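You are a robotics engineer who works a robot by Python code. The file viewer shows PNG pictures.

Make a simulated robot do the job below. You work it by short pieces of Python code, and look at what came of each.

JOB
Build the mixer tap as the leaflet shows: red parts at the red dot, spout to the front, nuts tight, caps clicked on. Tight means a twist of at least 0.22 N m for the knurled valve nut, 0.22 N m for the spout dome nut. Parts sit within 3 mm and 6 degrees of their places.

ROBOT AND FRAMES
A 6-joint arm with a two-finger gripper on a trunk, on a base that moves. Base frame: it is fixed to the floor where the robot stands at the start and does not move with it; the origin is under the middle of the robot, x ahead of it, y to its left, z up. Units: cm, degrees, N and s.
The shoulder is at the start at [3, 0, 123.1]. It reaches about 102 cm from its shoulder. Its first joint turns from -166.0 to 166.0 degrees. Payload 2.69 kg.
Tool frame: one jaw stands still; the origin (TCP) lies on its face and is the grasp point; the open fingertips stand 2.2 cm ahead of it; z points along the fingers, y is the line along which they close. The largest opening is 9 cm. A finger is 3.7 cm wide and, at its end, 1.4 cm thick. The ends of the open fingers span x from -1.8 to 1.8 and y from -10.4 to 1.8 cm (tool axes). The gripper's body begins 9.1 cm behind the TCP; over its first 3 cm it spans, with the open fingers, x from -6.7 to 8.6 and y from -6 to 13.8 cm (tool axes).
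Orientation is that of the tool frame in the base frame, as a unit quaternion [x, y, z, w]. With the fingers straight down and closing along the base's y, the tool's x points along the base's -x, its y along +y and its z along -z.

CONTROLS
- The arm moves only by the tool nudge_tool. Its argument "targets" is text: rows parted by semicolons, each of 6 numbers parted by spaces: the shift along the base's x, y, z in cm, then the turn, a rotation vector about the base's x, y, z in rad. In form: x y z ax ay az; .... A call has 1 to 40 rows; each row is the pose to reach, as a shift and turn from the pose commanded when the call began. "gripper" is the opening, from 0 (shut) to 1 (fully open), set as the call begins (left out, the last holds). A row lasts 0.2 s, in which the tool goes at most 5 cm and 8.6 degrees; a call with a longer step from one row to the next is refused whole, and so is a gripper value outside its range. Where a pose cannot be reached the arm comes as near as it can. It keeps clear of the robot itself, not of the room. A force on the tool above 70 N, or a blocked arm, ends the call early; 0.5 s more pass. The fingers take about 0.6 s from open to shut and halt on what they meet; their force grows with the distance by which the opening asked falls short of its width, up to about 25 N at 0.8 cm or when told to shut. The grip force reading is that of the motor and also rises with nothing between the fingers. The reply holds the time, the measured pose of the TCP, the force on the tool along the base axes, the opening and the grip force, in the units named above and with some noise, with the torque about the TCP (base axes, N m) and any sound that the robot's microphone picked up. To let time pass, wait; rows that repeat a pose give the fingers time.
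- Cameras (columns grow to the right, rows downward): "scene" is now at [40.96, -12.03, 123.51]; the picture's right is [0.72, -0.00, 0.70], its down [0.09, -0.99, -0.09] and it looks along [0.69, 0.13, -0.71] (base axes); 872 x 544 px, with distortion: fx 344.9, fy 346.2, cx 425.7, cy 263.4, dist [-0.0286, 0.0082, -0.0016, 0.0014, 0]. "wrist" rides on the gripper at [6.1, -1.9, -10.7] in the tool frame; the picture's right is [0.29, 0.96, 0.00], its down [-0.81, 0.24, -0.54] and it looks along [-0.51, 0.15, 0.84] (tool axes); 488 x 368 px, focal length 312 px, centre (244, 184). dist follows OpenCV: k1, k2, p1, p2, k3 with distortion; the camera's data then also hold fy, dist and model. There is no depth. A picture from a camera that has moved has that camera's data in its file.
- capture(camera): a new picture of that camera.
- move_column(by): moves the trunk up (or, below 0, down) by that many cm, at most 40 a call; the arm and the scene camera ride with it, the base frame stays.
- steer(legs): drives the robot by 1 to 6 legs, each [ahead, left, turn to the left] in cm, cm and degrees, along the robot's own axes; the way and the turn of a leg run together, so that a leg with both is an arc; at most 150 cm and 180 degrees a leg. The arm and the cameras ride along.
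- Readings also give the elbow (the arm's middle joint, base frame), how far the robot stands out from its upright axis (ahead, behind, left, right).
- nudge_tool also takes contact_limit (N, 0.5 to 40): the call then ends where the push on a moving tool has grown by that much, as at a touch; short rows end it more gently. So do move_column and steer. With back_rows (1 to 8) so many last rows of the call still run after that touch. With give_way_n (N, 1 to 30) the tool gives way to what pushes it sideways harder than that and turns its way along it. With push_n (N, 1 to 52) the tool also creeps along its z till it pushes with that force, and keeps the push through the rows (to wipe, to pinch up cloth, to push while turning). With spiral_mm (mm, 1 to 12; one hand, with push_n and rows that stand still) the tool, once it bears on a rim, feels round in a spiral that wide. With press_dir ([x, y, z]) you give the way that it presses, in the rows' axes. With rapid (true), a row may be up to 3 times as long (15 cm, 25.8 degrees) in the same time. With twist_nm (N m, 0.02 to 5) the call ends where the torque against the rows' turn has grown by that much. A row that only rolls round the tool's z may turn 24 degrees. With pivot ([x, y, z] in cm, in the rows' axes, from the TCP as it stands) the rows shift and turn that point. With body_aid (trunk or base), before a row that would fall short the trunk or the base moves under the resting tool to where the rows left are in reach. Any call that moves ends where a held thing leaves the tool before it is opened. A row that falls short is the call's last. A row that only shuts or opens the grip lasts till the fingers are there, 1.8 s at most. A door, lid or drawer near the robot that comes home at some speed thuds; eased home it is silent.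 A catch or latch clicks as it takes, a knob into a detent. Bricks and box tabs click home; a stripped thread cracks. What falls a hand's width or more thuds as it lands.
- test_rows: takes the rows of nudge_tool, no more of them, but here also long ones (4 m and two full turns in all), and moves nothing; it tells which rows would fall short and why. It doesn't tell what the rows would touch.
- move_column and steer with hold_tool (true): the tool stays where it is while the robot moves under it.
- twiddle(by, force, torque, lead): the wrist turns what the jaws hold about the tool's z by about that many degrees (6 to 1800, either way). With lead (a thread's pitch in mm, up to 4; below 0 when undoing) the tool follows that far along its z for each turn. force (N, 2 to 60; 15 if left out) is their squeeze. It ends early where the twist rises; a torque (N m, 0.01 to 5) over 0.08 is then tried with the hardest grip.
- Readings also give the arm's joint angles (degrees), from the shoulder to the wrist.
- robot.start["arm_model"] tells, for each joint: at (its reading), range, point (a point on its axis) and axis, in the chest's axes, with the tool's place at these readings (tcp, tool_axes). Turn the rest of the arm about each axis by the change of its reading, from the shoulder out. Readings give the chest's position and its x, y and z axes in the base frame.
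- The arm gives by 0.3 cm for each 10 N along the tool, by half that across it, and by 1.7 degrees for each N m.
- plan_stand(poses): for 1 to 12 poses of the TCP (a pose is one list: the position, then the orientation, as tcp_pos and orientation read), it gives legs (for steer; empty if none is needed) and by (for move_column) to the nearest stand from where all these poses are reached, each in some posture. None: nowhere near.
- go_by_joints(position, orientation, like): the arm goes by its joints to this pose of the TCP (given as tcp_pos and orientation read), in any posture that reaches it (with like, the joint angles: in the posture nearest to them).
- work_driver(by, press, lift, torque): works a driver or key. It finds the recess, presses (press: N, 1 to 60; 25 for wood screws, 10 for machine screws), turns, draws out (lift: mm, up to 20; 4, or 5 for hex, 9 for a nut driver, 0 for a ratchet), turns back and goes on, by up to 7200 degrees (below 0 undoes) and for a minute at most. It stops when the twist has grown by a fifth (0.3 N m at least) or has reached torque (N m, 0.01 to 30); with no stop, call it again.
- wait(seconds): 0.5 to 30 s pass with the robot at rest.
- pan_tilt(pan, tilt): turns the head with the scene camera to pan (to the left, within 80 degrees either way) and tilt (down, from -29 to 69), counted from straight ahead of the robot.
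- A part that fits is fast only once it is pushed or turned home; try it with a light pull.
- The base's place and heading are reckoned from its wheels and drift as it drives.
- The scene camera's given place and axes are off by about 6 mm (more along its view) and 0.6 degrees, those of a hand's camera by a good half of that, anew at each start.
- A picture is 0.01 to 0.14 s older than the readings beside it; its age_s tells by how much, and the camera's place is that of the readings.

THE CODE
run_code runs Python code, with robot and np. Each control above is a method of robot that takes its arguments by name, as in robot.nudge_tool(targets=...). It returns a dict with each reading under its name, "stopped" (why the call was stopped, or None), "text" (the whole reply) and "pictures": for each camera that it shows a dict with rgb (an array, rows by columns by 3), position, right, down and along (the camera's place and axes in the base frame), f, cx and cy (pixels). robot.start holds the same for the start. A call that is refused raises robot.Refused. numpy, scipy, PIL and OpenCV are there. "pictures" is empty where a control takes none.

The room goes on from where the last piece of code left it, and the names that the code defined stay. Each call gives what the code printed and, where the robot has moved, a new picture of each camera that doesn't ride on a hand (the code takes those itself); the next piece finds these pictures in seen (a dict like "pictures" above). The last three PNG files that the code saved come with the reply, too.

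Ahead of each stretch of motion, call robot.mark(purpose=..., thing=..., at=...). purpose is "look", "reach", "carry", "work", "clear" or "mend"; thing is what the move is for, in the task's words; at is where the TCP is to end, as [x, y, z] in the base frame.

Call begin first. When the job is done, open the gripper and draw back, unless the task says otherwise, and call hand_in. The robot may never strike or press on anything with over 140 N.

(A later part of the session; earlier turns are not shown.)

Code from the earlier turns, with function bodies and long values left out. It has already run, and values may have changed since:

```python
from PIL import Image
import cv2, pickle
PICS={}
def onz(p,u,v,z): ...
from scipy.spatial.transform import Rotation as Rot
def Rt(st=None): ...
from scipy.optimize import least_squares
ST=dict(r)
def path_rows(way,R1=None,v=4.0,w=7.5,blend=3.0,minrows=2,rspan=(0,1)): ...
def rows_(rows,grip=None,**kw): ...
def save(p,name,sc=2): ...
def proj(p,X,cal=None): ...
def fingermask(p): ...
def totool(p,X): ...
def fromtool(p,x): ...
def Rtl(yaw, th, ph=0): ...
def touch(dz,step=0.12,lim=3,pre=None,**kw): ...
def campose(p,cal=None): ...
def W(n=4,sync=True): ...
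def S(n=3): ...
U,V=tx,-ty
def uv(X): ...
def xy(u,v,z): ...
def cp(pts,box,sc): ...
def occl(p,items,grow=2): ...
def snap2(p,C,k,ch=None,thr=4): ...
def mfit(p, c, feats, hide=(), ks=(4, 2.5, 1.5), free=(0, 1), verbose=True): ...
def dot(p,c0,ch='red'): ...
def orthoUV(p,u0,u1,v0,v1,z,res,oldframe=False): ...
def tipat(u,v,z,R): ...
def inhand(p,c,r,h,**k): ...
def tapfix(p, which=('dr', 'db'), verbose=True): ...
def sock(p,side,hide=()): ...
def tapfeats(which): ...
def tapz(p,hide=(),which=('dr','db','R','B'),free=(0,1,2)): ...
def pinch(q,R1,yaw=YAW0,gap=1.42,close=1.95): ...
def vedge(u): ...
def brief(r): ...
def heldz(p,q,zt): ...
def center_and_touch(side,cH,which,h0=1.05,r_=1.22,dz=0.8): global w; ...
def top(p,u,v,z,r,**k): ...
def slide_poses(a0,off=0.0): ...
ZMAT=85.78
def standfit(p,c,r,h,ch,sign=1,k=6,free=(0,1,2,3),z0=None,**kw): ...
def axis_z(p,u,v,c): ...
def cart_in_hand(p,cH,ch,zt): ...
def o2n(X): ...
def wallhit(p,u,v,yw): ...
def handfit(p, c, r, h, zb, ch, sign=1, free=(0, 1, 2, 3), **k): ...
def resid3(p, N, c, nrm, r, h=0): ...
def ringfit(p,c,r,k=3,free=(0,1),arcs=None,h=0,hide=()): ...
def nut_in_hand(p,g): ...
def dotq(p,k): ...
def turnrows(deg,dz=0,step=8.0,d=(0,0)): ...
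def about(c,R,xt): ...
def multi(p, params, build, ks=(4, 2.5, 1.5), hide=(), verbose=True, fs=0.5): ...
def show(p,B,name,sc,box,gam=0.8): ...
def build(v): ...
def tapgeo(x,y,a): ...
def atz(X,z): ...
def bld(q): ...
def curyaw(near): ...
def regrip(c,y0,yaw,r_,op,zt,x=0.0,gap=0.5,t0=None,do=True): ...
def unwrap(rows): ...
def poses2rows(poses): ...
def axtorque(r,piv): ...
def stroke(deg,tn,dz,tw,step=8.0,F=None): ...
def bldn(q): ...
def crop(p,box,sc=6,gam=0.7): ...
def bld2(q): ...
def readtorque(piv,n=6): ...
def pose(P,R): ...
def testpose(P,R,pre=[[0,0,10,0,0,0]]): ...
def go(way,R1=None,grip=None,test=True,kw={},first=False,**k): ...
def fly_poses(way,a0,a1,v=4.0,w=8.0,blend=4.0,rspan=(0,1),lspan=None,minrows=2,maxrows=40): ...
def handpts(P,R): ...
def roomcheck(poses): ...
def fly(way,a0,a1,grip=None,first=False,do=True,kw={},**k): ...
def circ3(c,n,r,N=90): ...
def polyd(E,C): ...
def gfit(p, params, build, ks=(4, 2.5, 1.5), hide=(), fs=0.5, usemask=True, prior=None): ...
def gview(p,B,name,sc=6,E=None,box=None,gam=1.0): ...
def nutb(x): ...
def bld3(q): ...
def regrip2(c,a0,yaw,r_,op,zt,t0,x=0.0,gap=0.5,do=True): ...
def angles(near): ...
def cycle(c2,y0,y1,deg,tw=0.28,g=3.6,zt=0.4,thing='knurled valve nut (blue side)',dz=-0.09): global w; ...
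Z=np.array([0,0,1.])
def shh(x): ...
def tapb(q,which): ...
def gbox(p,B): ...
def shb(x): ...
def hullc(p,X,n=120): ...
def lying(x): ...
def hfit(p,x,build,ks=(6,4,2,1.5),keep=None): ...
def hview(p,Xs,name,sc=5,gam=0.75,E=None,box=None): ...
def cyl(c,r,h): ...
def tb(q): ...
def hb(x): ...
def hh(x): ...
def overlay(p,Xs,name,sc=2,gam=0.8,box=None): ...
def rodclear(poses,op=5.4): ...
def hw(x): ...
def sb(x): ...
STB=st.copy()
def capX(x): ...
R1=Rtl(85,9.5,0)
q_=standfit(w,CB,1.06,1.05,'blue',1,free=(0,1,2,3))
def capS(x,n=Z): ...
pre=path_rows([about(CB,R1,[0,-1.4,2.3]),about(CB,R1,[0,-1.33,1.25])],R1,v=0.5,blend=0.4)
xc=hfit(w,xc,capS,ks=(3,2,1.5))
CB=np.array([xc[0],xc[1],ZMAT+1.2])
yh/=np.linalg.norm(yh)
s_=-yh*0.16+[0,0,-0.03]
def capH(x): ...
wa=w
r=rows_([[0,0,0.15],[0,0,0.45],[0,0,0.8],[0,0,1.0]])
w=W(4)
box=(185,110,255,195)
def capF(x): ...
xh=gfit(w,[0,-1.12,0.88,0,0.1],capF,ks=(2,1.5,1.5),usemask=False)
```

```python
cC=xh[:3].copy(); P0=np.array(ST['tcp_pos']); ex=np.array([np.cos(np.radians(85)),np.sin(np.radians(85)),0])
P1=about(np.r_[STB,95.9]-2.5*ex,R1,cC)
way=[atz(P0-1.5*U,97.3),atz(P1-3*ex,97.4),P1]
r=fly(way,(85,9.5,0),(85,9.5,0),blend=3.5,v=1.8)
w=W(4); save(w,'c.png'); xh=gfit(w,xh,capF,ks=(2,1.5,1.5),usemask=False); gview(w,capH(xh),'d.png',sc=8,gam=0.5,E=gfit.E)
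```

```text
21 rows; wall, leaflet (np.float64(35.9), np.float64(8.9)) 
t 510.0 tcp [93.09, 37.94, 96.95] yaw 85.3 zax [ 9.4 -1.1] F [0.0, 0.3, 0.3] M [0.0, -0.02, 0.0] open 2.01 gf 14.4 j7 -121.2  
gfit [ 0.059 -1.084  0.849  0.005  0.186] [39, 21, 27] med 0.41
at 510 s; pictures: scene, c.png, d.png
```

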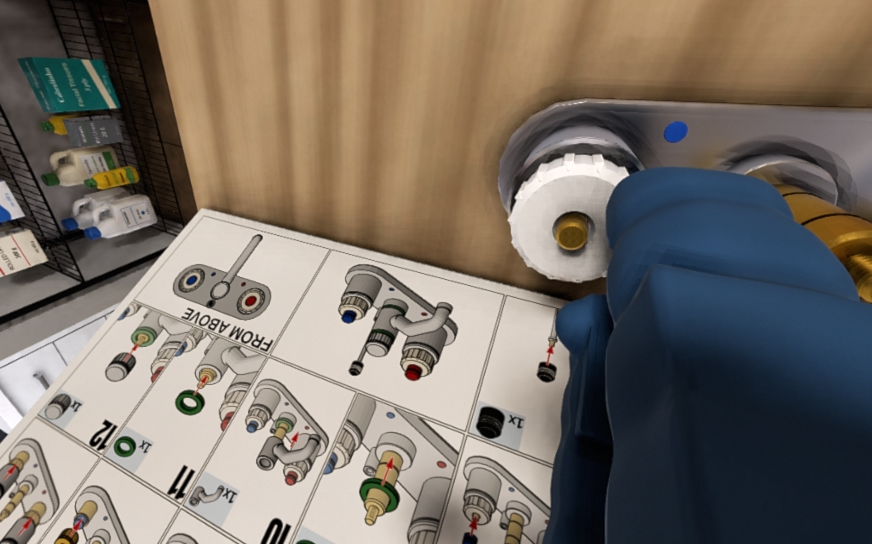

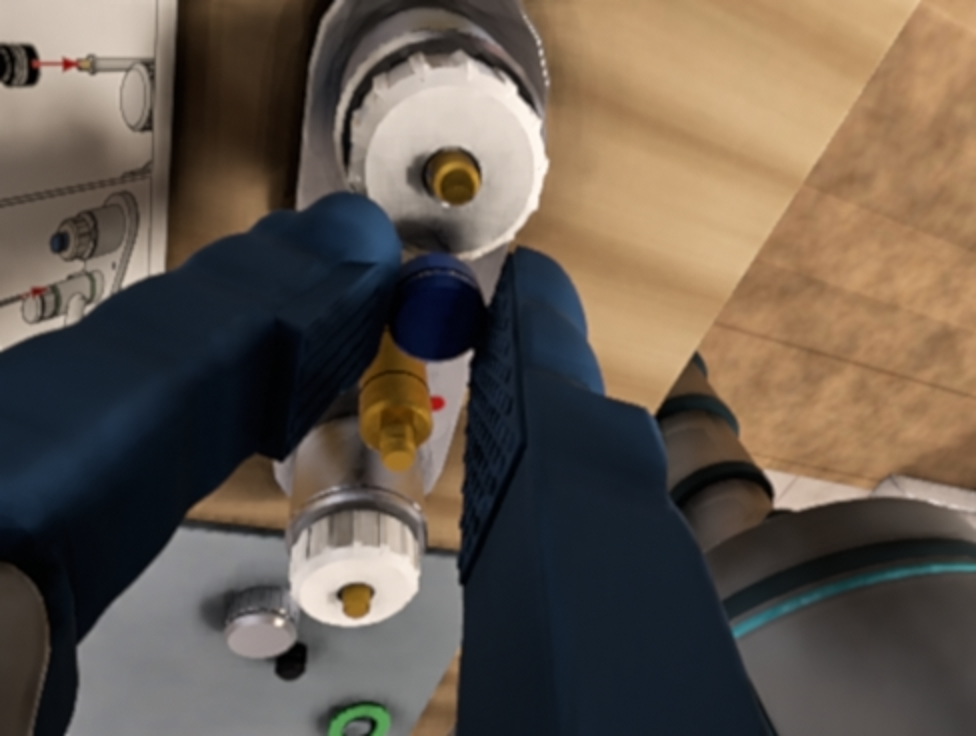

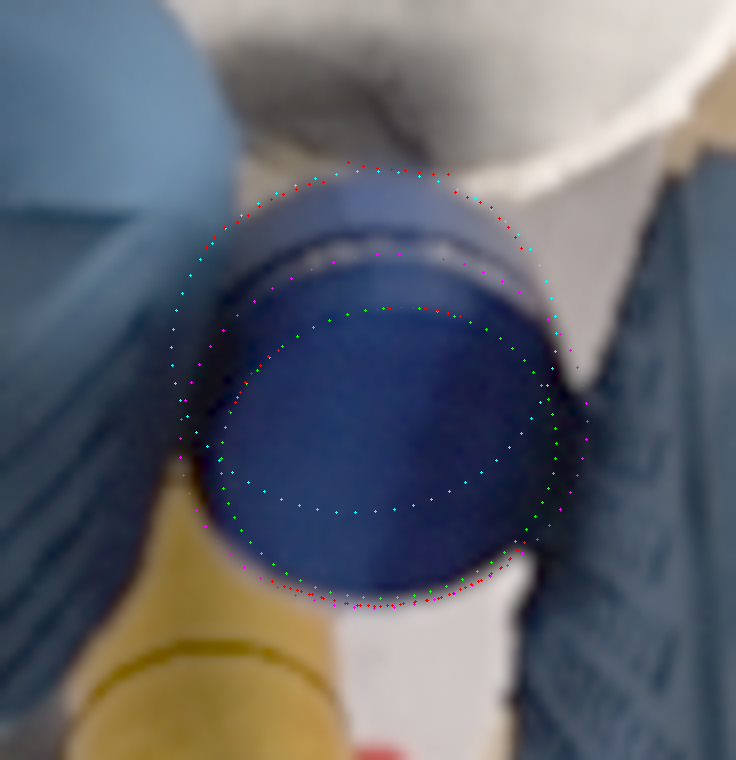

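```python
def sb(x): return [(np.array([x[0],x[1],93.85]),Z,0.48,(180,100)),(np.array([x[2],x[3],93.1]),Z,0.68,(0,120)),(np.array([x[0],x[1],93.93]),Z,0.36,None)]
g=onz(w,458/2,184/2,93.9)
xs=gfit(w,[g[0],g[1],g[0],g[1]],sb,ks=(2.5,1.5,1.5)); gview(w,sb(xs),'d.png',sc=8,E=gfit.E)
botT=np.array([0.03,-1.28,2.08]); bot=fromtool(w,botT); st=0.7*xs[:2]+0.3*xs[2:]; d=np.r_[st-bot[:2],0]; print(bot,d)
assert abs(np.linalg.norm(d)-2.5)<0.5 and np.linalg.norm(xs[:2]-xs[2:])<0.2
h=bot[2]-93.1
rows=[list(d*f+[0,0,-z]) for f,z in ((0.15,0),(0.35,0),(0.55,0.05),(0.75,0.15),(0.92,0.25))]+[list(d+[0,0,-(h-z)]) for z in (1.25,1.1,0.98,0.88,0.78,0.68,0.58,0.48,0.38,0.28,0.18,0.08,-0.02,-0.12,-0.22)]
r=rows_(rows,contact_limit=4); print(r['text'][-260:])
w=W(4); save(w,'c.png'); print(fromtool(w,botT))
```

```text
gfit [92.393 40.488 92.381 40.399] [37, 60, 60] med 0.13
[92.213 38.147 94.748] [0.176 2.314 0.   ]
t 514.0 tcp [93.25, 40.37, 95.59] yaw 85.2 zax [ 9.2 -1.1] F [-0.2, -0.2, 2.5] M [0.01, 0.03, 0.0] open 2.01 gf 14.6 j7 -122.8 STOP stopped in row 17: the force on the tool changed by as much as was ask 
: [[-0.9909, 0.1342, -0.0028], [-0.1342, -0.991, 0.0018], [-0.0025, 0.0021, 1.0]]
head pan, tilt: [21.9, 38.1]
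stopped in row 17: the force on the tool changed by as much as was asked; the commanded pose now lies on the row's line, as far along as the tool got
[92.353 40.603 93.438]
at 514 s; pictures: scene, d.png, c.png
```

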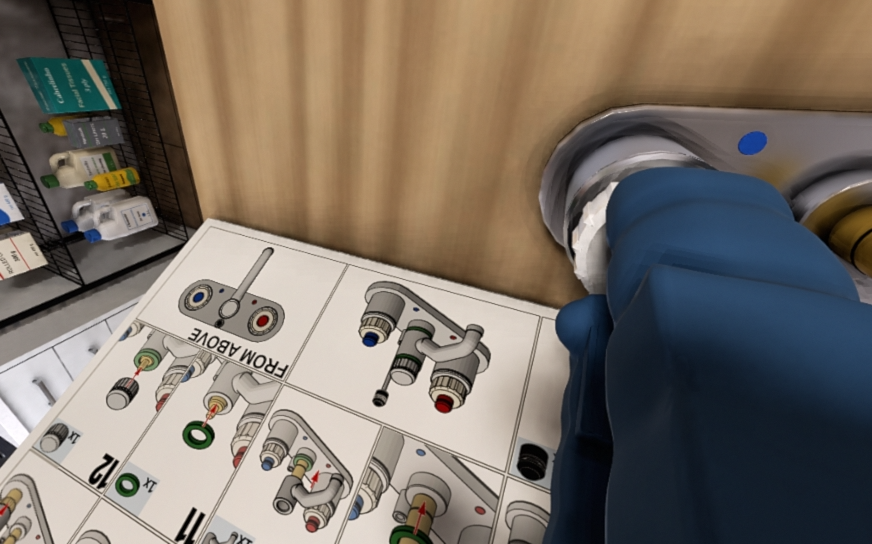

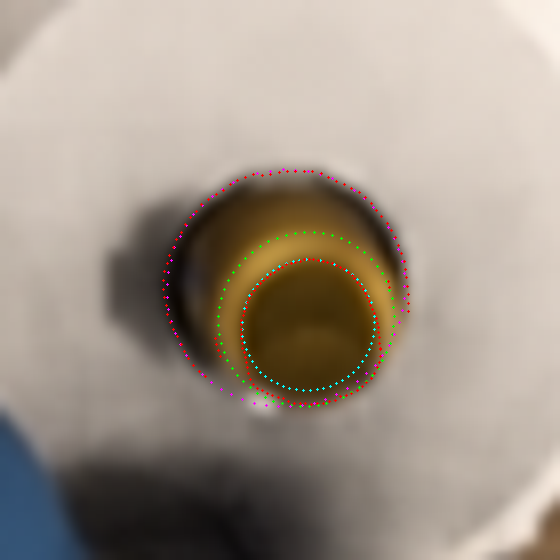

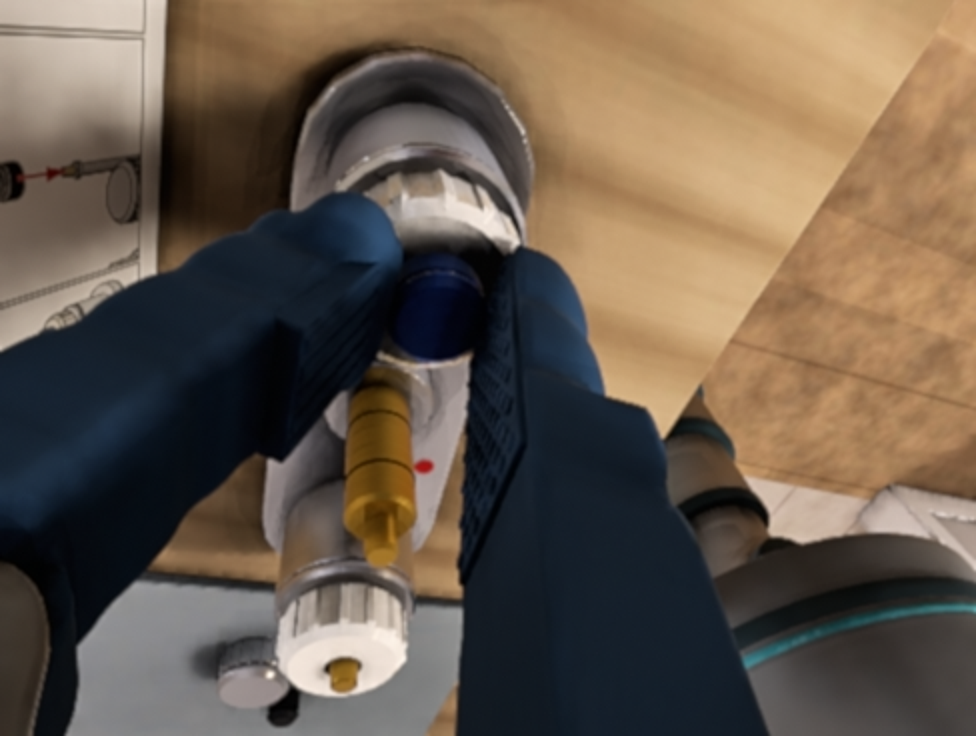

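```python
robot.mark(purpose='work',thing='blue cap',at=[float(v) for v in np.array(ST['tcp_pos'])-[0,0,0.3]])
rows=[[0,0,0]]+[[0,0,-0.08*i] for i in range(1,12)]
r=rows_(rows,grip=1.2,contact_limit=18); print(r['text'][-330:])
w=W(4); save(w,'c.png'); xh=gfit(w,[0.03,-1.08,0.9,0,0.17],capF,ks=(3,1.5,1.5),usemask=False); print(fromtool(w,xh[:3])); gview(w,capH(xh),'d.png',sc=8,gam=0.5,E=gfit.E)
```

```text
t 517.1 tcp [93.35, 40.28, 95.45] yaw 85.2 zax [ 9.5 -1.2] F [0.8, 0.5, 3.5] M [-0.03, -0.08, -0.01] open 2.01 gf 24.1 j7 -122.6 STOP stopped in row 12: the force on the tool changed by as much as was ask {'heard': 'snap'}
.0, 42.3]
chest position: [132.17, 1.18, 123.02]
chest axes: [[-0.991, 0.1342, -0.0027], [-0.1342, -0.991, 0.0017], [-0.0024, 0.0021, 1.0]]
head pan, tilt: [21.9, 38.1]
heard: snap
stopped in row 12: the force on the tool changed by as much as was asked; the commanded pose now lies on the row's line, as far along as the tool got
gfit [ 0.257 -1.095  0.407  0.019  0.195] [35, 18, 20] med 0.29
[92.296 40.821 94.882]
at 517 s; pictures: scene, c.png, d.png
```

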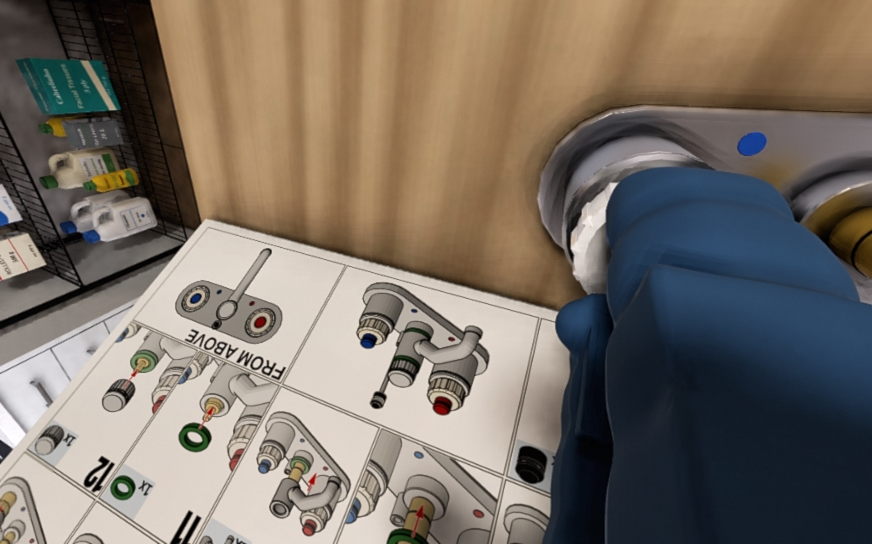

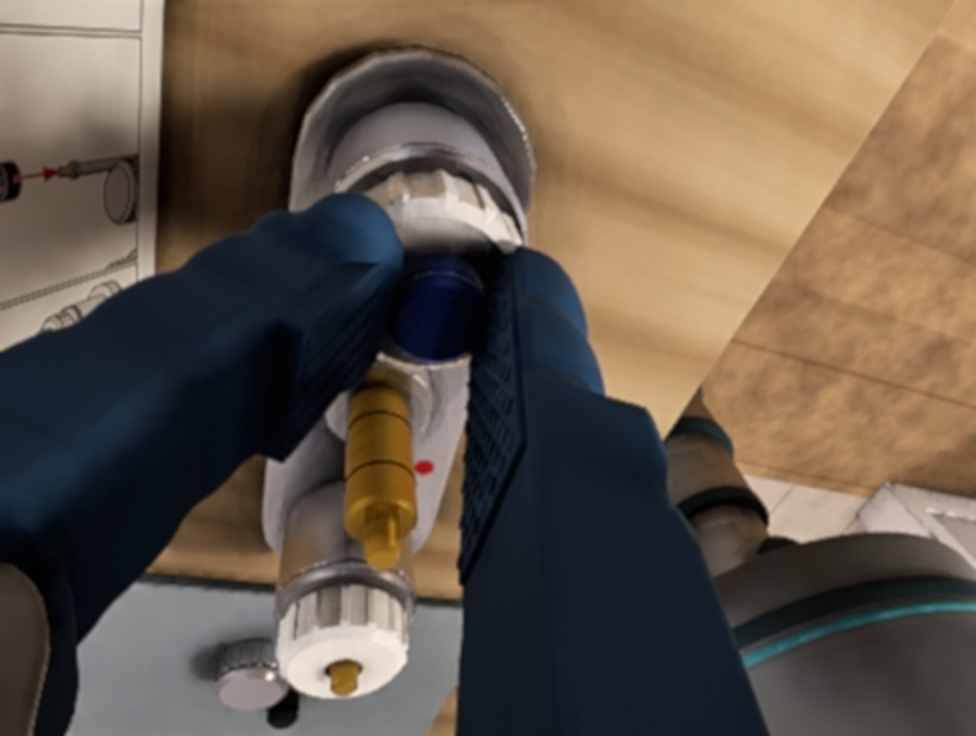

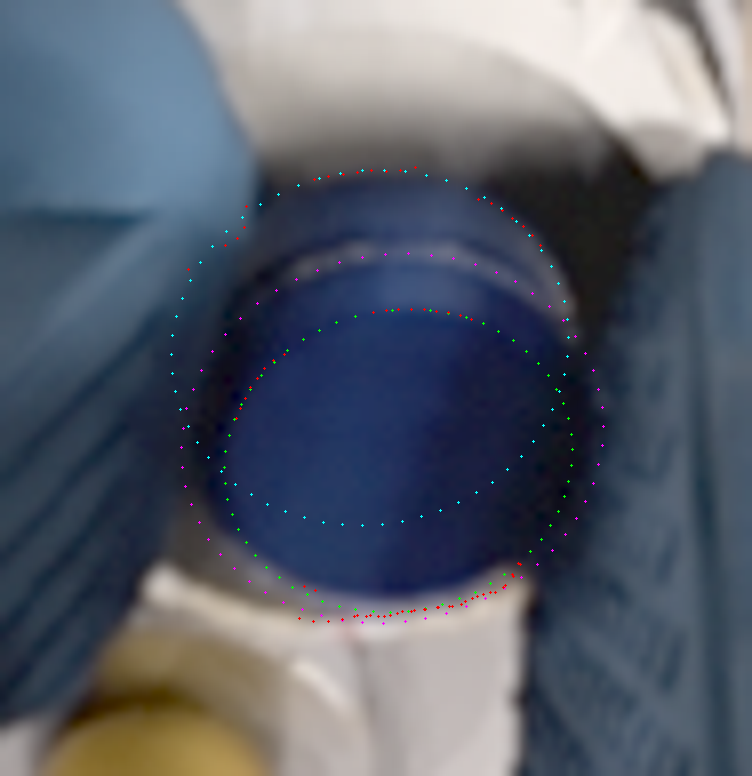

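```python
wa=w
r=rows_([[0,0,0.07],[0,0,0.14],[0,0,0.21],[0,0,0.21],[0,0,0.21]]); print(r.get('heard'))
```

```text
t 518.1 tcp [93.35, 40.28, 95.45] yaw 85.2 zax [ 9.5 -1.2] F [-1.7, 0.2, -5.1] M [0.0, -0.04, -0.01] open 2.01 gf 24.9 j7 -122.7  {'mean force': [-1.13, -0.28, -4.98]}
None
at 518 s; pictures: scene
```

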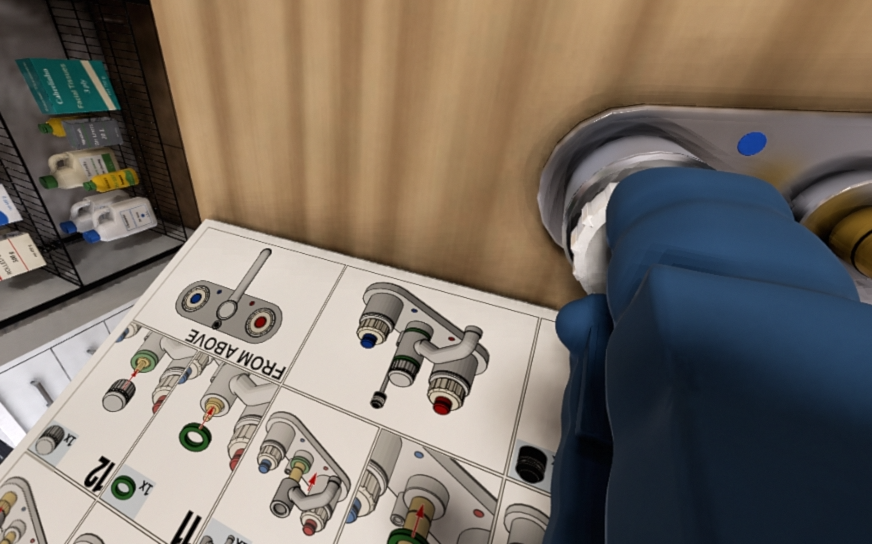

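```python
w=W(2); P0=np.array(ST['tcp_pos']); ya=Rt().apply([0,1,0]); ya[2]=0; CR=xy(83.55,7.4,ZMAT+1.2); R1=Rtl(85,9.5,0)
Pg=about(CR,R1,[0,-1.4,0.85]); P1=Pg+[0,0,2.8]
robot.mark(purpose='reach',thing='red cap',at=[float(v) for v in Pg])
way=[P0+ya*0.25+[0,0,0.6],atz(P0+ya*0.25,98.3),xy(87,28,98),atz(P1+2*V,93.5),P1]
r=fly(way,(85,9.5,0),(85,9.5,0),blend=2.5,grip=2.9,first=True)
w=W(3); save(w,'c.png')
def capS(x): 
    c=np.array([x[0],x[1],ZMAT]); return np.concatenate([circ3(c,Z,1.08),circ3(c+1.0*Z,Z,1.08),circ3(c+1.2*Z,Z,0.88)])
xc=hfit(w,CR[:2],capS,ks=(6,4,2,1.5)); hview(w,[capS(xc)],'d.png',sc=8,E=hfit.E)
CR=np.array([xc[0],xc[1],ZMAT+1.2]); print(uv(CR),totool(w,CR))
```

```text
17 rows; wall, leaflet (np.float64(15.2), np.float64(8.6)) 
t 523.5 tcp [84.96, -3.78, 91.01] yaw 85.2 zax [ 9.1 -0.5] F [0.1, -0.2, 0.3] M [-0.01, 0.03, 0.0] open 2.89 gf 0.2 j7 -82.1  
hfit [83.746 -3.374] 102 0.36
[83.483  7.44  86.98 ] [ 0.221 -2.011  3.766]
at 524 s; pictures: scene, c.png, d.png
```

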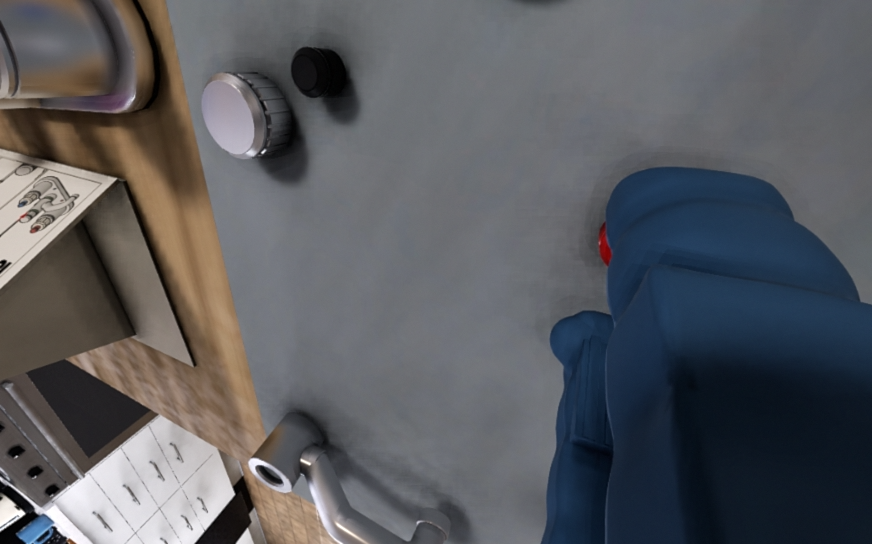

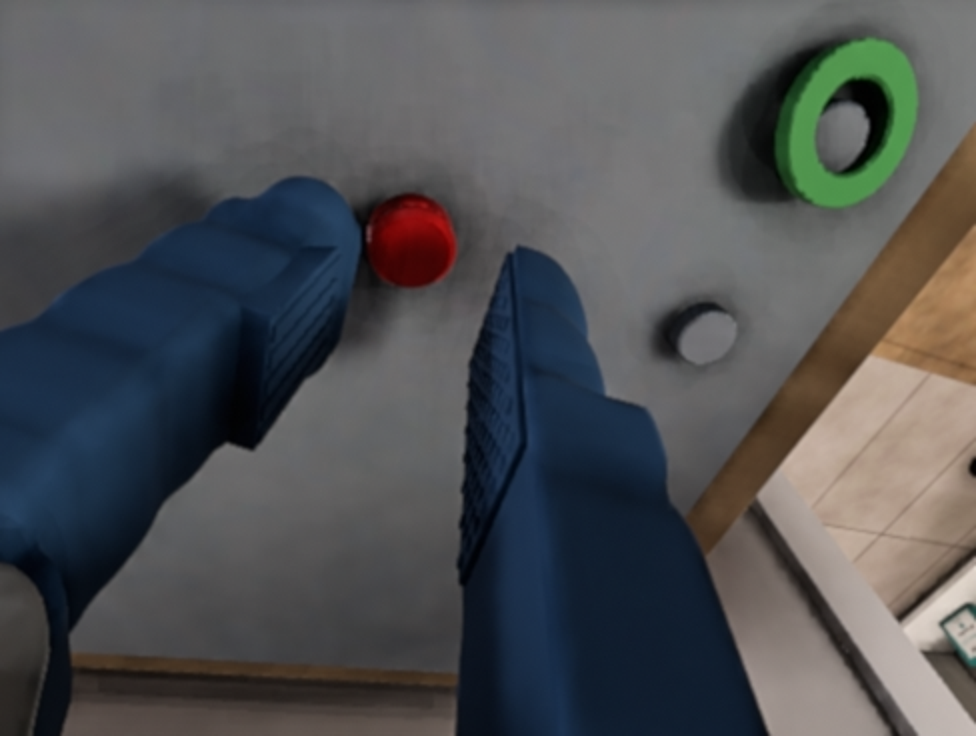

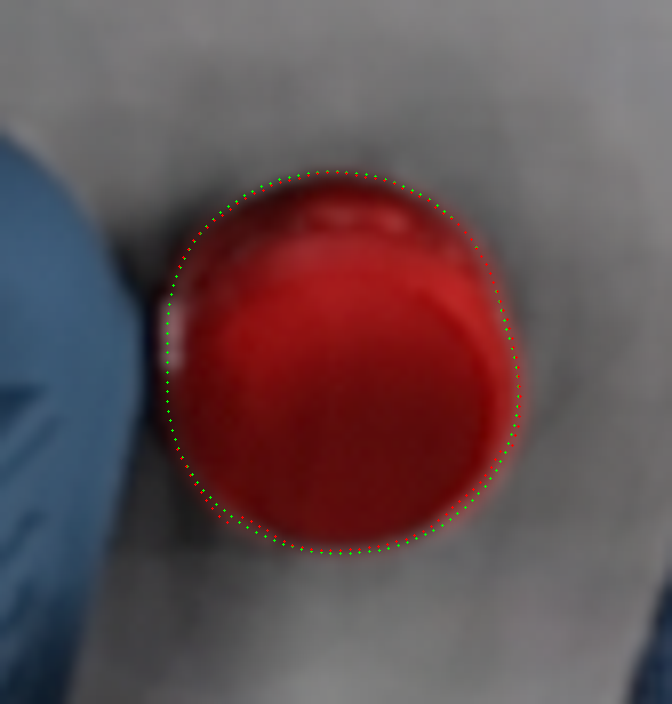

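```python
PICS['gr1']=w
pre=path_rows([about(CR,R1,[0,-1.42,2.3]),about(CR,R1,[0,-1.33,1.25])],R1,v=0.5,blend=0.4)
r=touch(0.8,0.09,2.0,pre=pre)
w=W(3); xc=hfit(w,xc,capS,ks=(3,2,1.5)); CR=np.array([xc[0],xc[1],ZMAT+1.2]); t=totool(w,CR); print(t,w['tcp'][2]-ZMAT)
assert r['stopped'] and abs(t[0])<0.3 and -1.6<t[1]<-1.1 and t[2]<1.05
s_=yh*(t[1]+1.16)+[0,0,-0.03]
r=rows_([list(s_)]*4,grip=1.6)
w=W(4); save(w,'c.png'); print('width',1.6+r['grasp_force']/31)
xh=gfit(w,[0.03,-1.08,0.9,0,0.17],capF,ks=(2,1.5,1.5),usemask=False); gview(w,capH(xh),'d.png',sc=8,gam=0.5,E=gfit.E)
```

```text
t 526.8 tcp [84.82, -3.61, 88.14] yaw 85.1 zax [ 9.7 -0.6] F [-0.3, 0.1, 1.8] M [0.0, 0.06, 0.02] open 2.89 gf 0.1 j7 -82.5 STOP stopped in row 14: the force on the tool changed by as much as was ask 
hfit [83.748 -3.328] 96 0.56
[-0.094 -1.257  0.954] 2.352804888938195
t 527.7 tcp [84.75, -3.43, 88.09] yaw 85.2 zax [ 9.8 -0.4] F [-0.6, 0.6, 1.8] M [0.01, 0.01, 0.01] open 2.01 gf 12.7 j7 -82.4  {'mean force': [0.11, 0.14, 0.66]}
width 2.009677419354839
gfit [-0.087 -1.083  0.949  0.003  0.191] [40, 11, 25] med 0.15
at 528 s; pictures: scene, c.png, d.png
```

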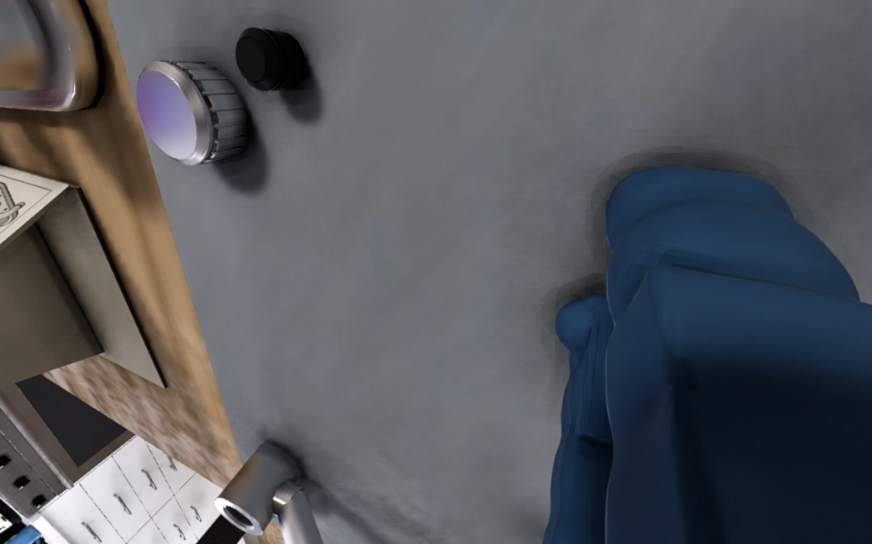

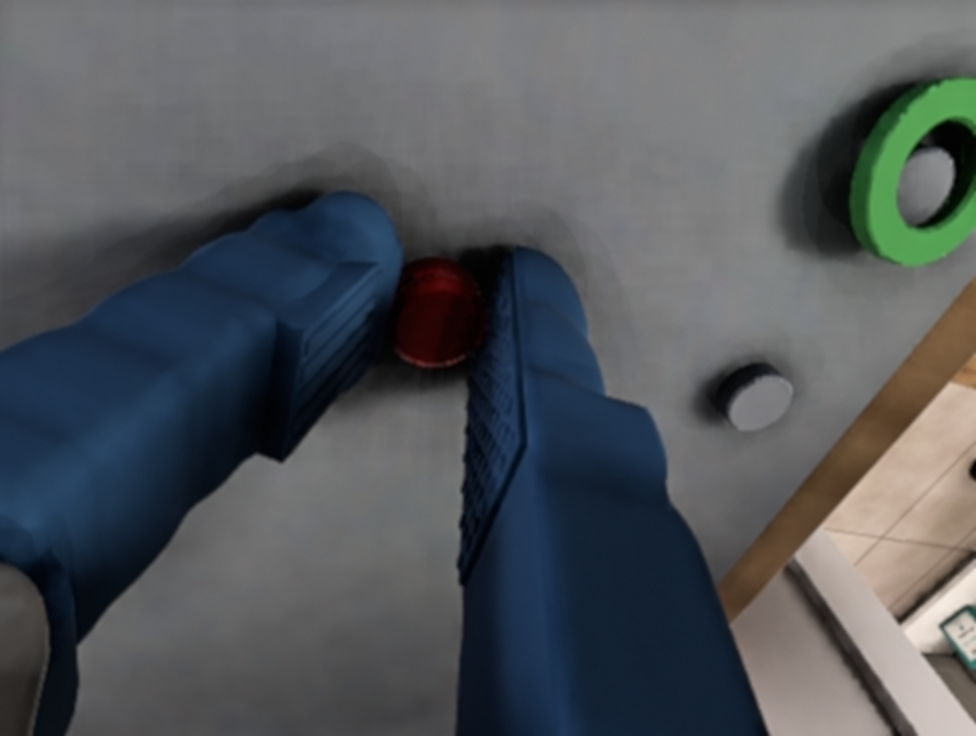

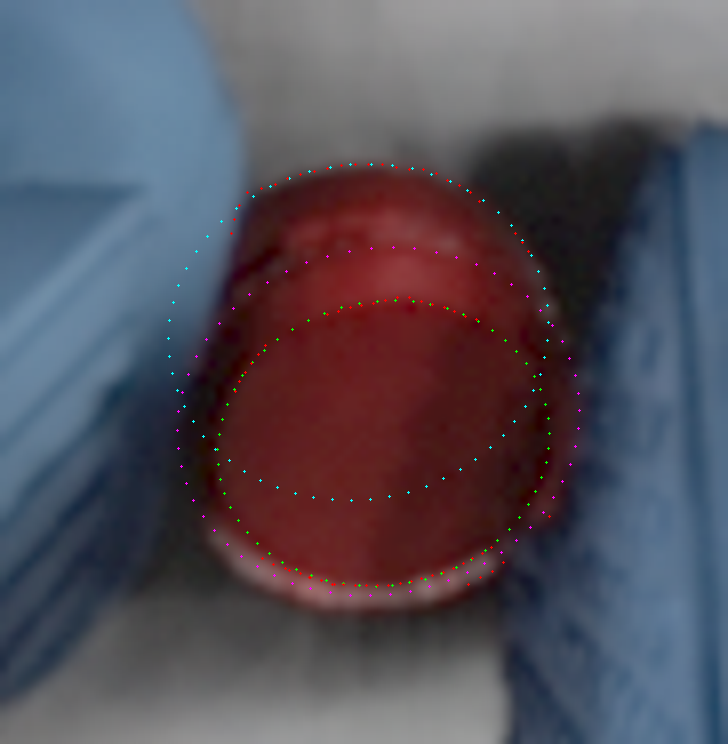

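```python
cC=np.array([-0.1,-1.08,0.92]); P0=np.array(ST['tcp_pos']); STR=np.array([91.68,24.87])
robot.mark(purpose='carry',thing='red cap',at=[float(v) for v in about(np.r_[STR,94.5],R1,cC)])
P1=about(np.r_[STR,95.9]-2.5*ex,R1,cC)
way=[atz(P0,90.5),atz(P1-6*ex,P1[2]+0.1),P1]
r=fly(way,(85,9.5,0),(85,9.5,0),blend=2.5,v=1.8)
w=W(4); save(w,'c.png'); xh=gfit(w,xh,capF,ks=(2,1.5,1.5),usemask=False)
```

```text
21 rows; wall, leaflet (np.float64(15.3), np.float64(10.1)) 
t 533.1 tcp [92.29, 22.28, 96.82] yaw 85.1 zax [ 9.4 -1. ] F [0.4, -0.3, -0.9] M [-0.02, -0.01, -0.01] open 2.01 gf 12.2 j7 -106.8  
gfit [-0.129 -1.076  1.044  0.014  0.197] [38, 22, 25] med 0.14
at 533 s; pictures: scene, c.png
```

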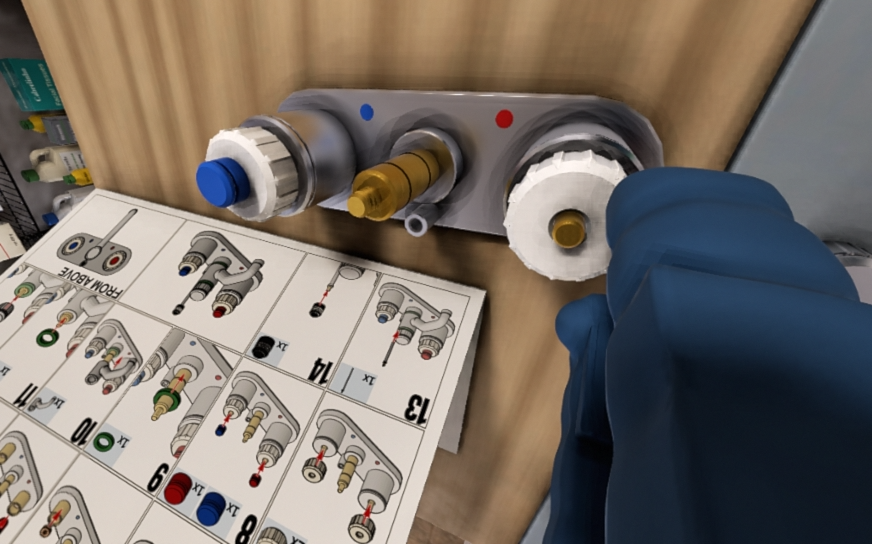

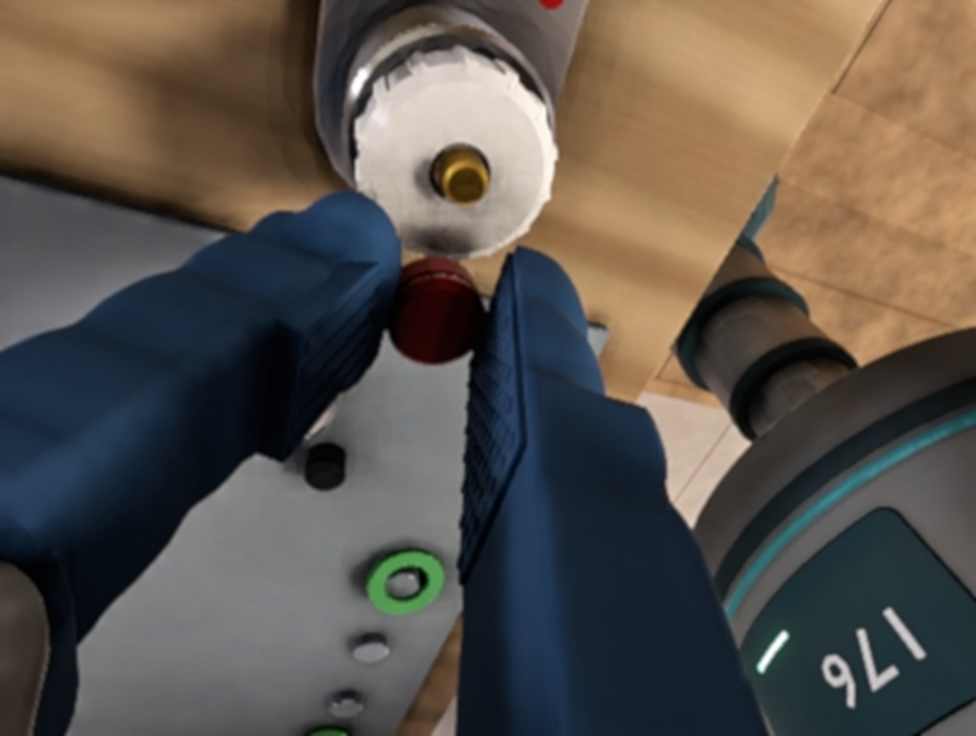

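```python
g=onz(w,465/2,183/2,93.9)
xs=gfit(w,[g[0],g[1],g[0],g[1]],sb,ks=(2.5,1.5,1.5))
botT=np.array([-0.08,-1.29,2.1]); bot=fromtool(w,botT); st=0.7*xs[:2]+0.3*xs[2:]; d=np.r_[st-bot[:2],0]; print(bot,d)
assert abs(np.linalg.norm(d)-2.5)<0.5 and np.linalg.norm(xs[:2]-xs[2:])<0.2
h=bot[2]-93.1
rows=[list(d*f+[0,0,-z]) for f,z in ((0.15,0),(0.35,0),(0.55,0.05),(0.75,0.15),(0.92,0.25))]+[list(d+[0,0,-(h-z)]) for z in (1.25,1.1,0.98,0.88,0.78,0.68,0.58,0.48,0.38,0.28,0.18,0.08,-0.02,-0.12,-0.22)]
r=rows_(rows,contact_limit=4)
w=W(4); save(w,'c.png'); b_=fromtool(w,botT); print(b_)
```

```text
gfit [91.634 25.031 91.619 24.977] [39, 60, 74] med 0.13
[91.291 22.458 94.485] [0.338 2.557 0.   ]
t 537.4 tcp [92.76, 24.84, 95.79] yaw 85.1 zax [ 9.4 -1. ] F [-0.4, -0.5, 2.5] M [-0.01, 0.01, 0.01] open 2.01 gf 11.9 j7 -109.0 STOP stopped in row 19: the force on the tool changed by as much as was ask 
[91.779 25.033 93.389]
at 537 s; pictures: scene, c.png
```

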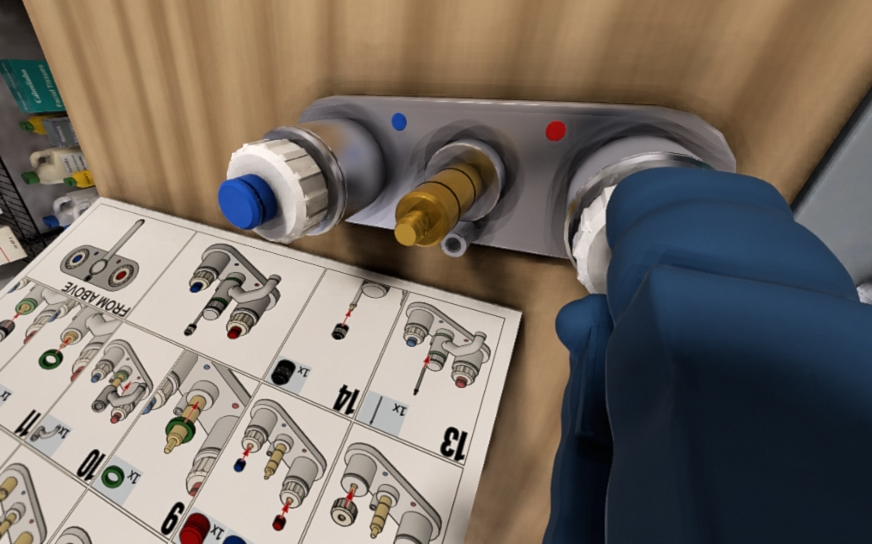

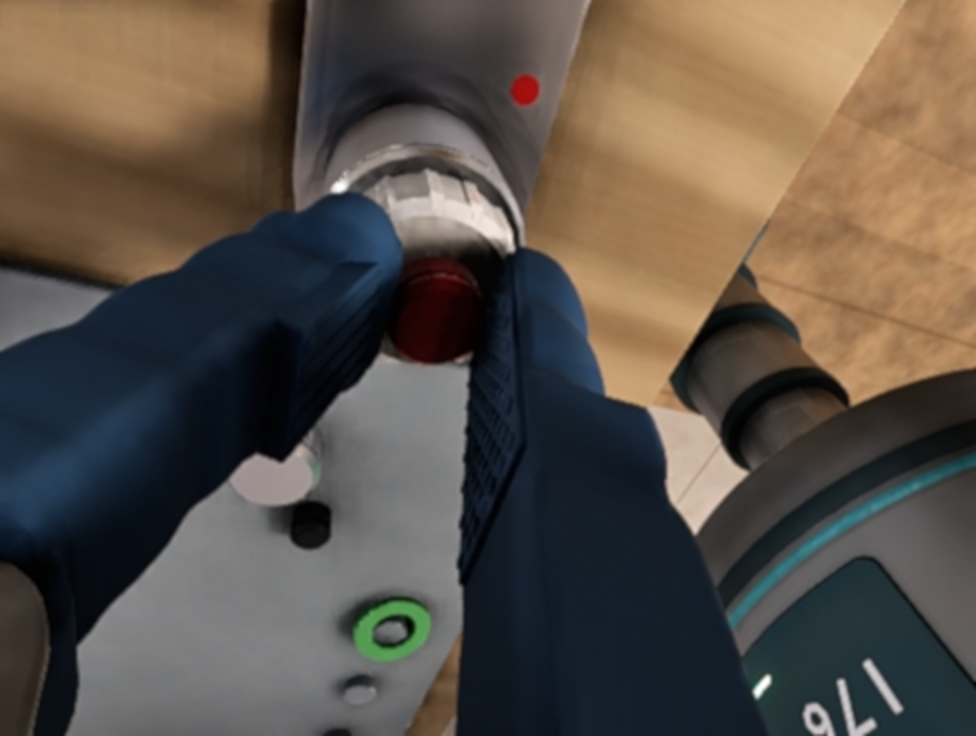

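```python
robot.mark(purpose='work',thing='red cap',at=[float(v) for v in np.array(ST['tcp_pos'])-[0,0,0.2]])
rows=[[0,0,0]]+[[0,0,-0.08*i] for i in range(1,12)]
r=rows_(rows,grip=1.2,contact_limit=18)
if r.get('heard')=='snap':
    up=(r['ft_force'][2]+4)*0.025
    r=rows_([[0,0,up/3],[0,0,up*2/3],[0,0,up],[0,0,up],[0,0,up]])
w=W(3); save(w,'c.png')
```

```text
t 540.5 tcp [92.7, 24.93, 95.5] yaw 85.1 zax [ 9.1 -1.1] F [0.2, 0.2, 2.3] M [-0.03, -0.04, 0.0] open 1.99 gf 24.2 j7 -109.4 STOP stopped in row 12: the force on the tool changed by as much as was ask {'heard': 'snap'}
t 541.6 tcp [92.7, 24.94, 95.5] yaw 85.1 zax [ 9.1 -1.1] F [-1.6, -0.2, -3.2] M [0.03, -0.11, -0.01] open 1.99 gf 24.7 j7 -109.4  {'mean force': [-1.01, 0.01, -1.99]}
at 542 s; pictures: scene, c.png
```

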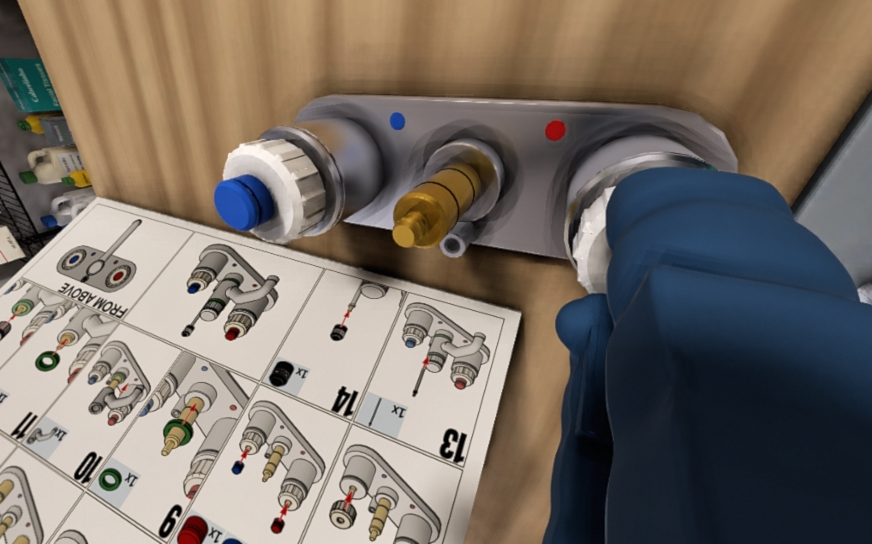

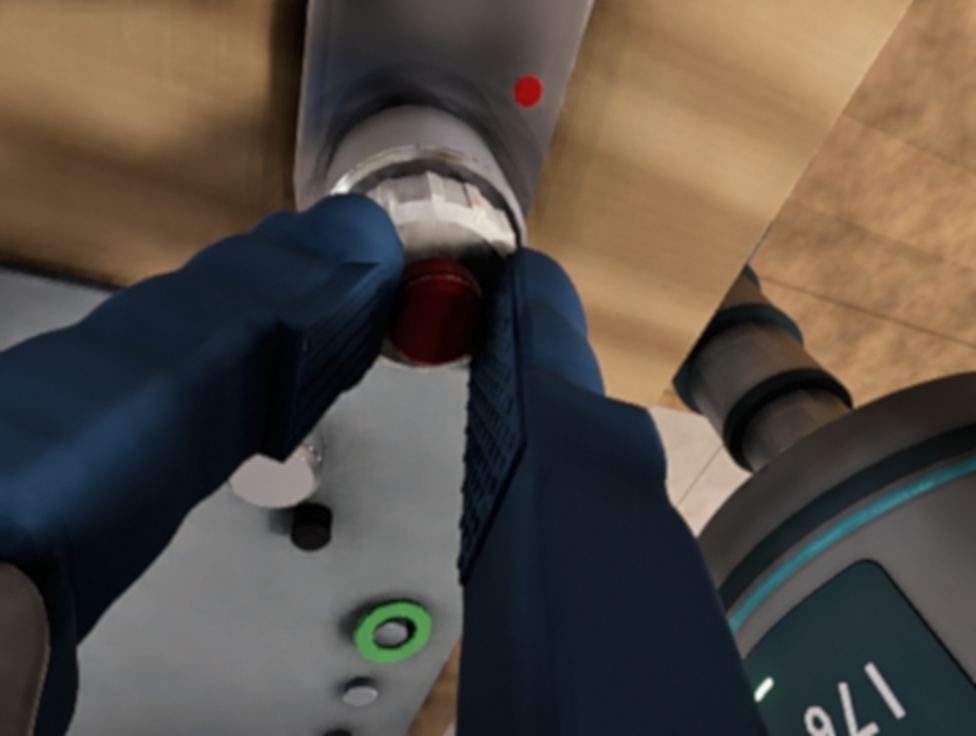

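```python
def views_of(X,minpx=0):
    out=[]
    for k,p in PICS.items():
        if not isinstance(p,dict) or 'tcp' not in p or p['rgb'].shape[1]!=488 or k!=p.get('name'): continue
        o,_=campose(p); 
        try: px=proj(p,X[None])[0]
        except Exception: continue
        a=np.array(p['along']) if 'along' in p else None
        if 30<px[0]<458 and 30<px[1]<338 and (X-o)@a>0 and np.linalg.norm(X-o)<24:
            rgb=p['rgb'][int(px[1]-28):int(px[1]+28),int(px[0]-28):int(px[0]+28)].astype(int); gr=((rgb[...,1]>rgb[...,0]+15)&(rgb[...,1]>rgb[...,2]+15)).mean()
            if gr>0.1: out.append((k,round(float(np.linalg.norm(X-o)),1),px.round().astype(int),round(float(np.degrees(np.arctan2(*(o-X)[1::-1]))))))
    return out
v1=views_of(xy(93.4,14,86.6)); v2=views_of(xy(93.3,-4.3,86.6)); print(v1); print(v2)
def sheet(vs,name,hw=48,sc=3):
    ims=[crop(PICS[k],(px[0]-hw,px[1]-hw,px[0]+hw,px[1]+hw),sc,0.7) for k,_,px,_ in vs]
    while len(ims)%4: ims.append(ims[0]*0)
    Image.fromarray(np.concatenate([np.concatenate(ims[i:i+4],1) for i in range(0,len(ims),4)],0)).save(name)
sheet(v1[-12:],'c.png'); sheet(v2[-8:],'d.png',60)
```

```text
[('w164', 23.6, array([147, 338]), 89), ('w171', 19.2, array([436,  54]), 175)]
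[('w51', 20.4, array([371, 207]), 112), ('w78', 22.8, array([442, 204]), 156), ('w149', 18.6, array([340, 101]), 54), ('w150', 14.4, array([380, 123]), 59)]
at 542 s; pictures: c.png, d.png
```

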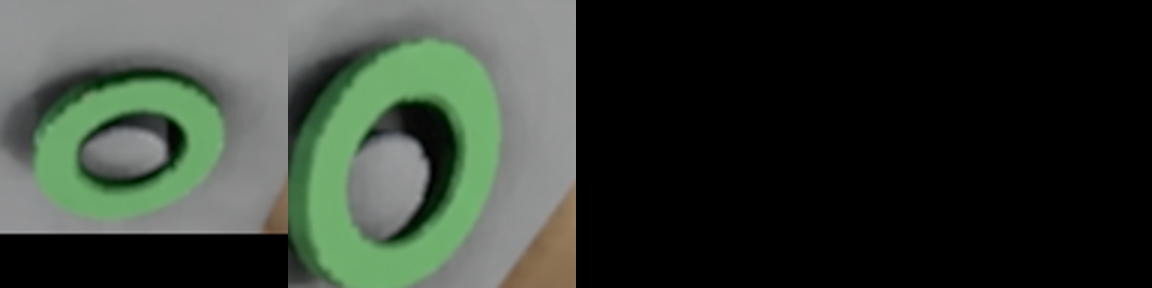

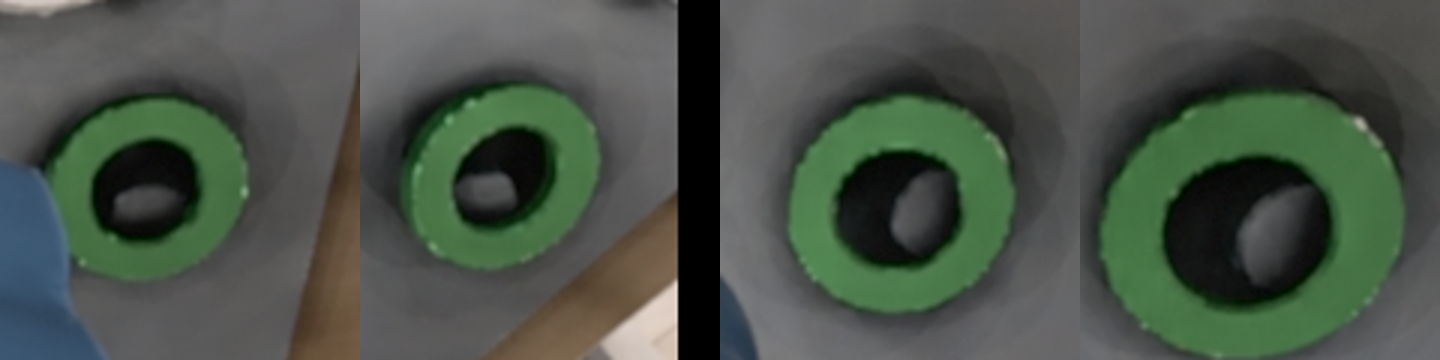

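```python
def greenmask(p,px,hw=70):
    rgb=p['rgb'].astype(float); g=rgb[...,1]-0.5*(rgb[...,0]+rgb[...,2])
    m=np.zeros(g.shape,bool); x0,x1,y0,y1=max(0,px[0]-hw),px[0]+hw,max(0,px[1]-hw),px[1]+hw; m[y0:y1,x0:x1]=True
    return g*m
from scipy import ndimage
def ringedges(p,X,hw=60):
    px=proj(p,X[None])[0].round().astype(int); g=greenmask(p,px,hw); G=p['rgb'][...,1].astype(float)
    top=np.percentile(g[g>10],70); lab,n=ndimage.label(g>0.5*top); i=1+np.argmax(ndimage.sum(np.ones_like(g),lab,range(1,n+1)))
    gtop=np.percentile(G[lab==i],60); f=np.minimum(g/top,np.clip((G/gtop-0.35)/0.65,0,1.2))*ndimage.binary_dilation(lab==i,iterations=3)
    up=cv2.resize(f.astype(np.float32),None,fx=4,fy=4,interpolation=cv2.INTER_CUBIC)
    cs,_=cv2.findContours((up>0.5).astype(np.uint8),cv2.RETR_LIST,cv2.CHAIN_APPROX_NONE); cs=sorted(cs,key=len)[::-1][:2]
    fm=ndimage.binary_dilation(fingermask(p),iterations=3); out=[]
    for c in cs:
        E=(c[::4,0].astype(float)+0.5)/4-0.5; ok=(E[:,0]>2)&(E[:,0]<485)&(E[:,1]>2)&(E[:,1]<365); E=E[ok]; E=E[~fm[E[:,1].round().astype(int),E[:,0].round().astype(int)]]; out.append(E)
    return out
def ringfit(ps,X0,x0=None,fixr=False):
    Es=[ringedges(p,X0) for p in ps]
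    def f(x):
        n=np.array([x[3],x[4],1.]); res=[]
        for j,(p,(Eo,Ei)) in enumerate(zip(ps,Es)):
            c=x[:3]+np.r_[x[7+2*j:9+2*j],0]
            res+=[polyd(Eo,proj(p,circ3(c,n,x[5],120))),polyd(Ei,proj(p,circ3(c,n,x[6],120))),x[7+2*j:9+2*j]*30]
        if fixr: res.append((x[5:7]-fixr)*300)
        return np.concatenate(res)
    s=least_squares(f,np.r_[X0,x0 if x0 is not None else (0,0),1.95,1.1,np.zeros(2*len(ps))],loss='cauchy',f_scale=0.6); x=s.x
    print('ring',uv(x[:3]).round(2),'tilt %.1f toward az %.0f'%(np.degrees(np.arctan(np.hypot(x[3],x[4]))),np.degrees(np.arctan2(x[4],x[3]))),'r',x[5:7].round(2),'med',np.median(np.abs(s.fun)).round(2),x[7:].round(2))
    ringfit.Es=Es; return x
x2=ringfit([PICS[k] for k in ('w51','w78','w149','w150')],xy(93.3,-4.3,86.8))
x1=ringfit([PICS[k] for k in ('w164','w171')]+[w],xy(93.4,14,86.8))
def ringB(x,t=0.4):
    n=np.array([x[3],x[4],1.]); n/=np.linalg.norm(n); return [(x[:3],n,x[5],None),(x[:3],n,x[6],None),(x[:3]-t*n,n,x[5],None)]
gview(PICS['w171'],ringB(x1),'c.png',sc=7,gam=0.7); gview(PICS['w78'],ringB(x2),'d.png',sc=8,gam=0.7)
```

```text
ring [92.73 -4.52 86.5 ] tilt 14.9 toward az 90 r [2.01 1.2 ] med 0.31 [-0.09 -0.    0.   -0.15  0.    0.01 -0.26 -0.  ]
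ring [93.21 13.45 86.46] tilt 14.5 toward az 63 r [1.98 1.2 ] med 0.15 [ 0.    0.01  0.14  0.   -0.08 -0.02]
at 542 s; pictures: c.png, d.png
```

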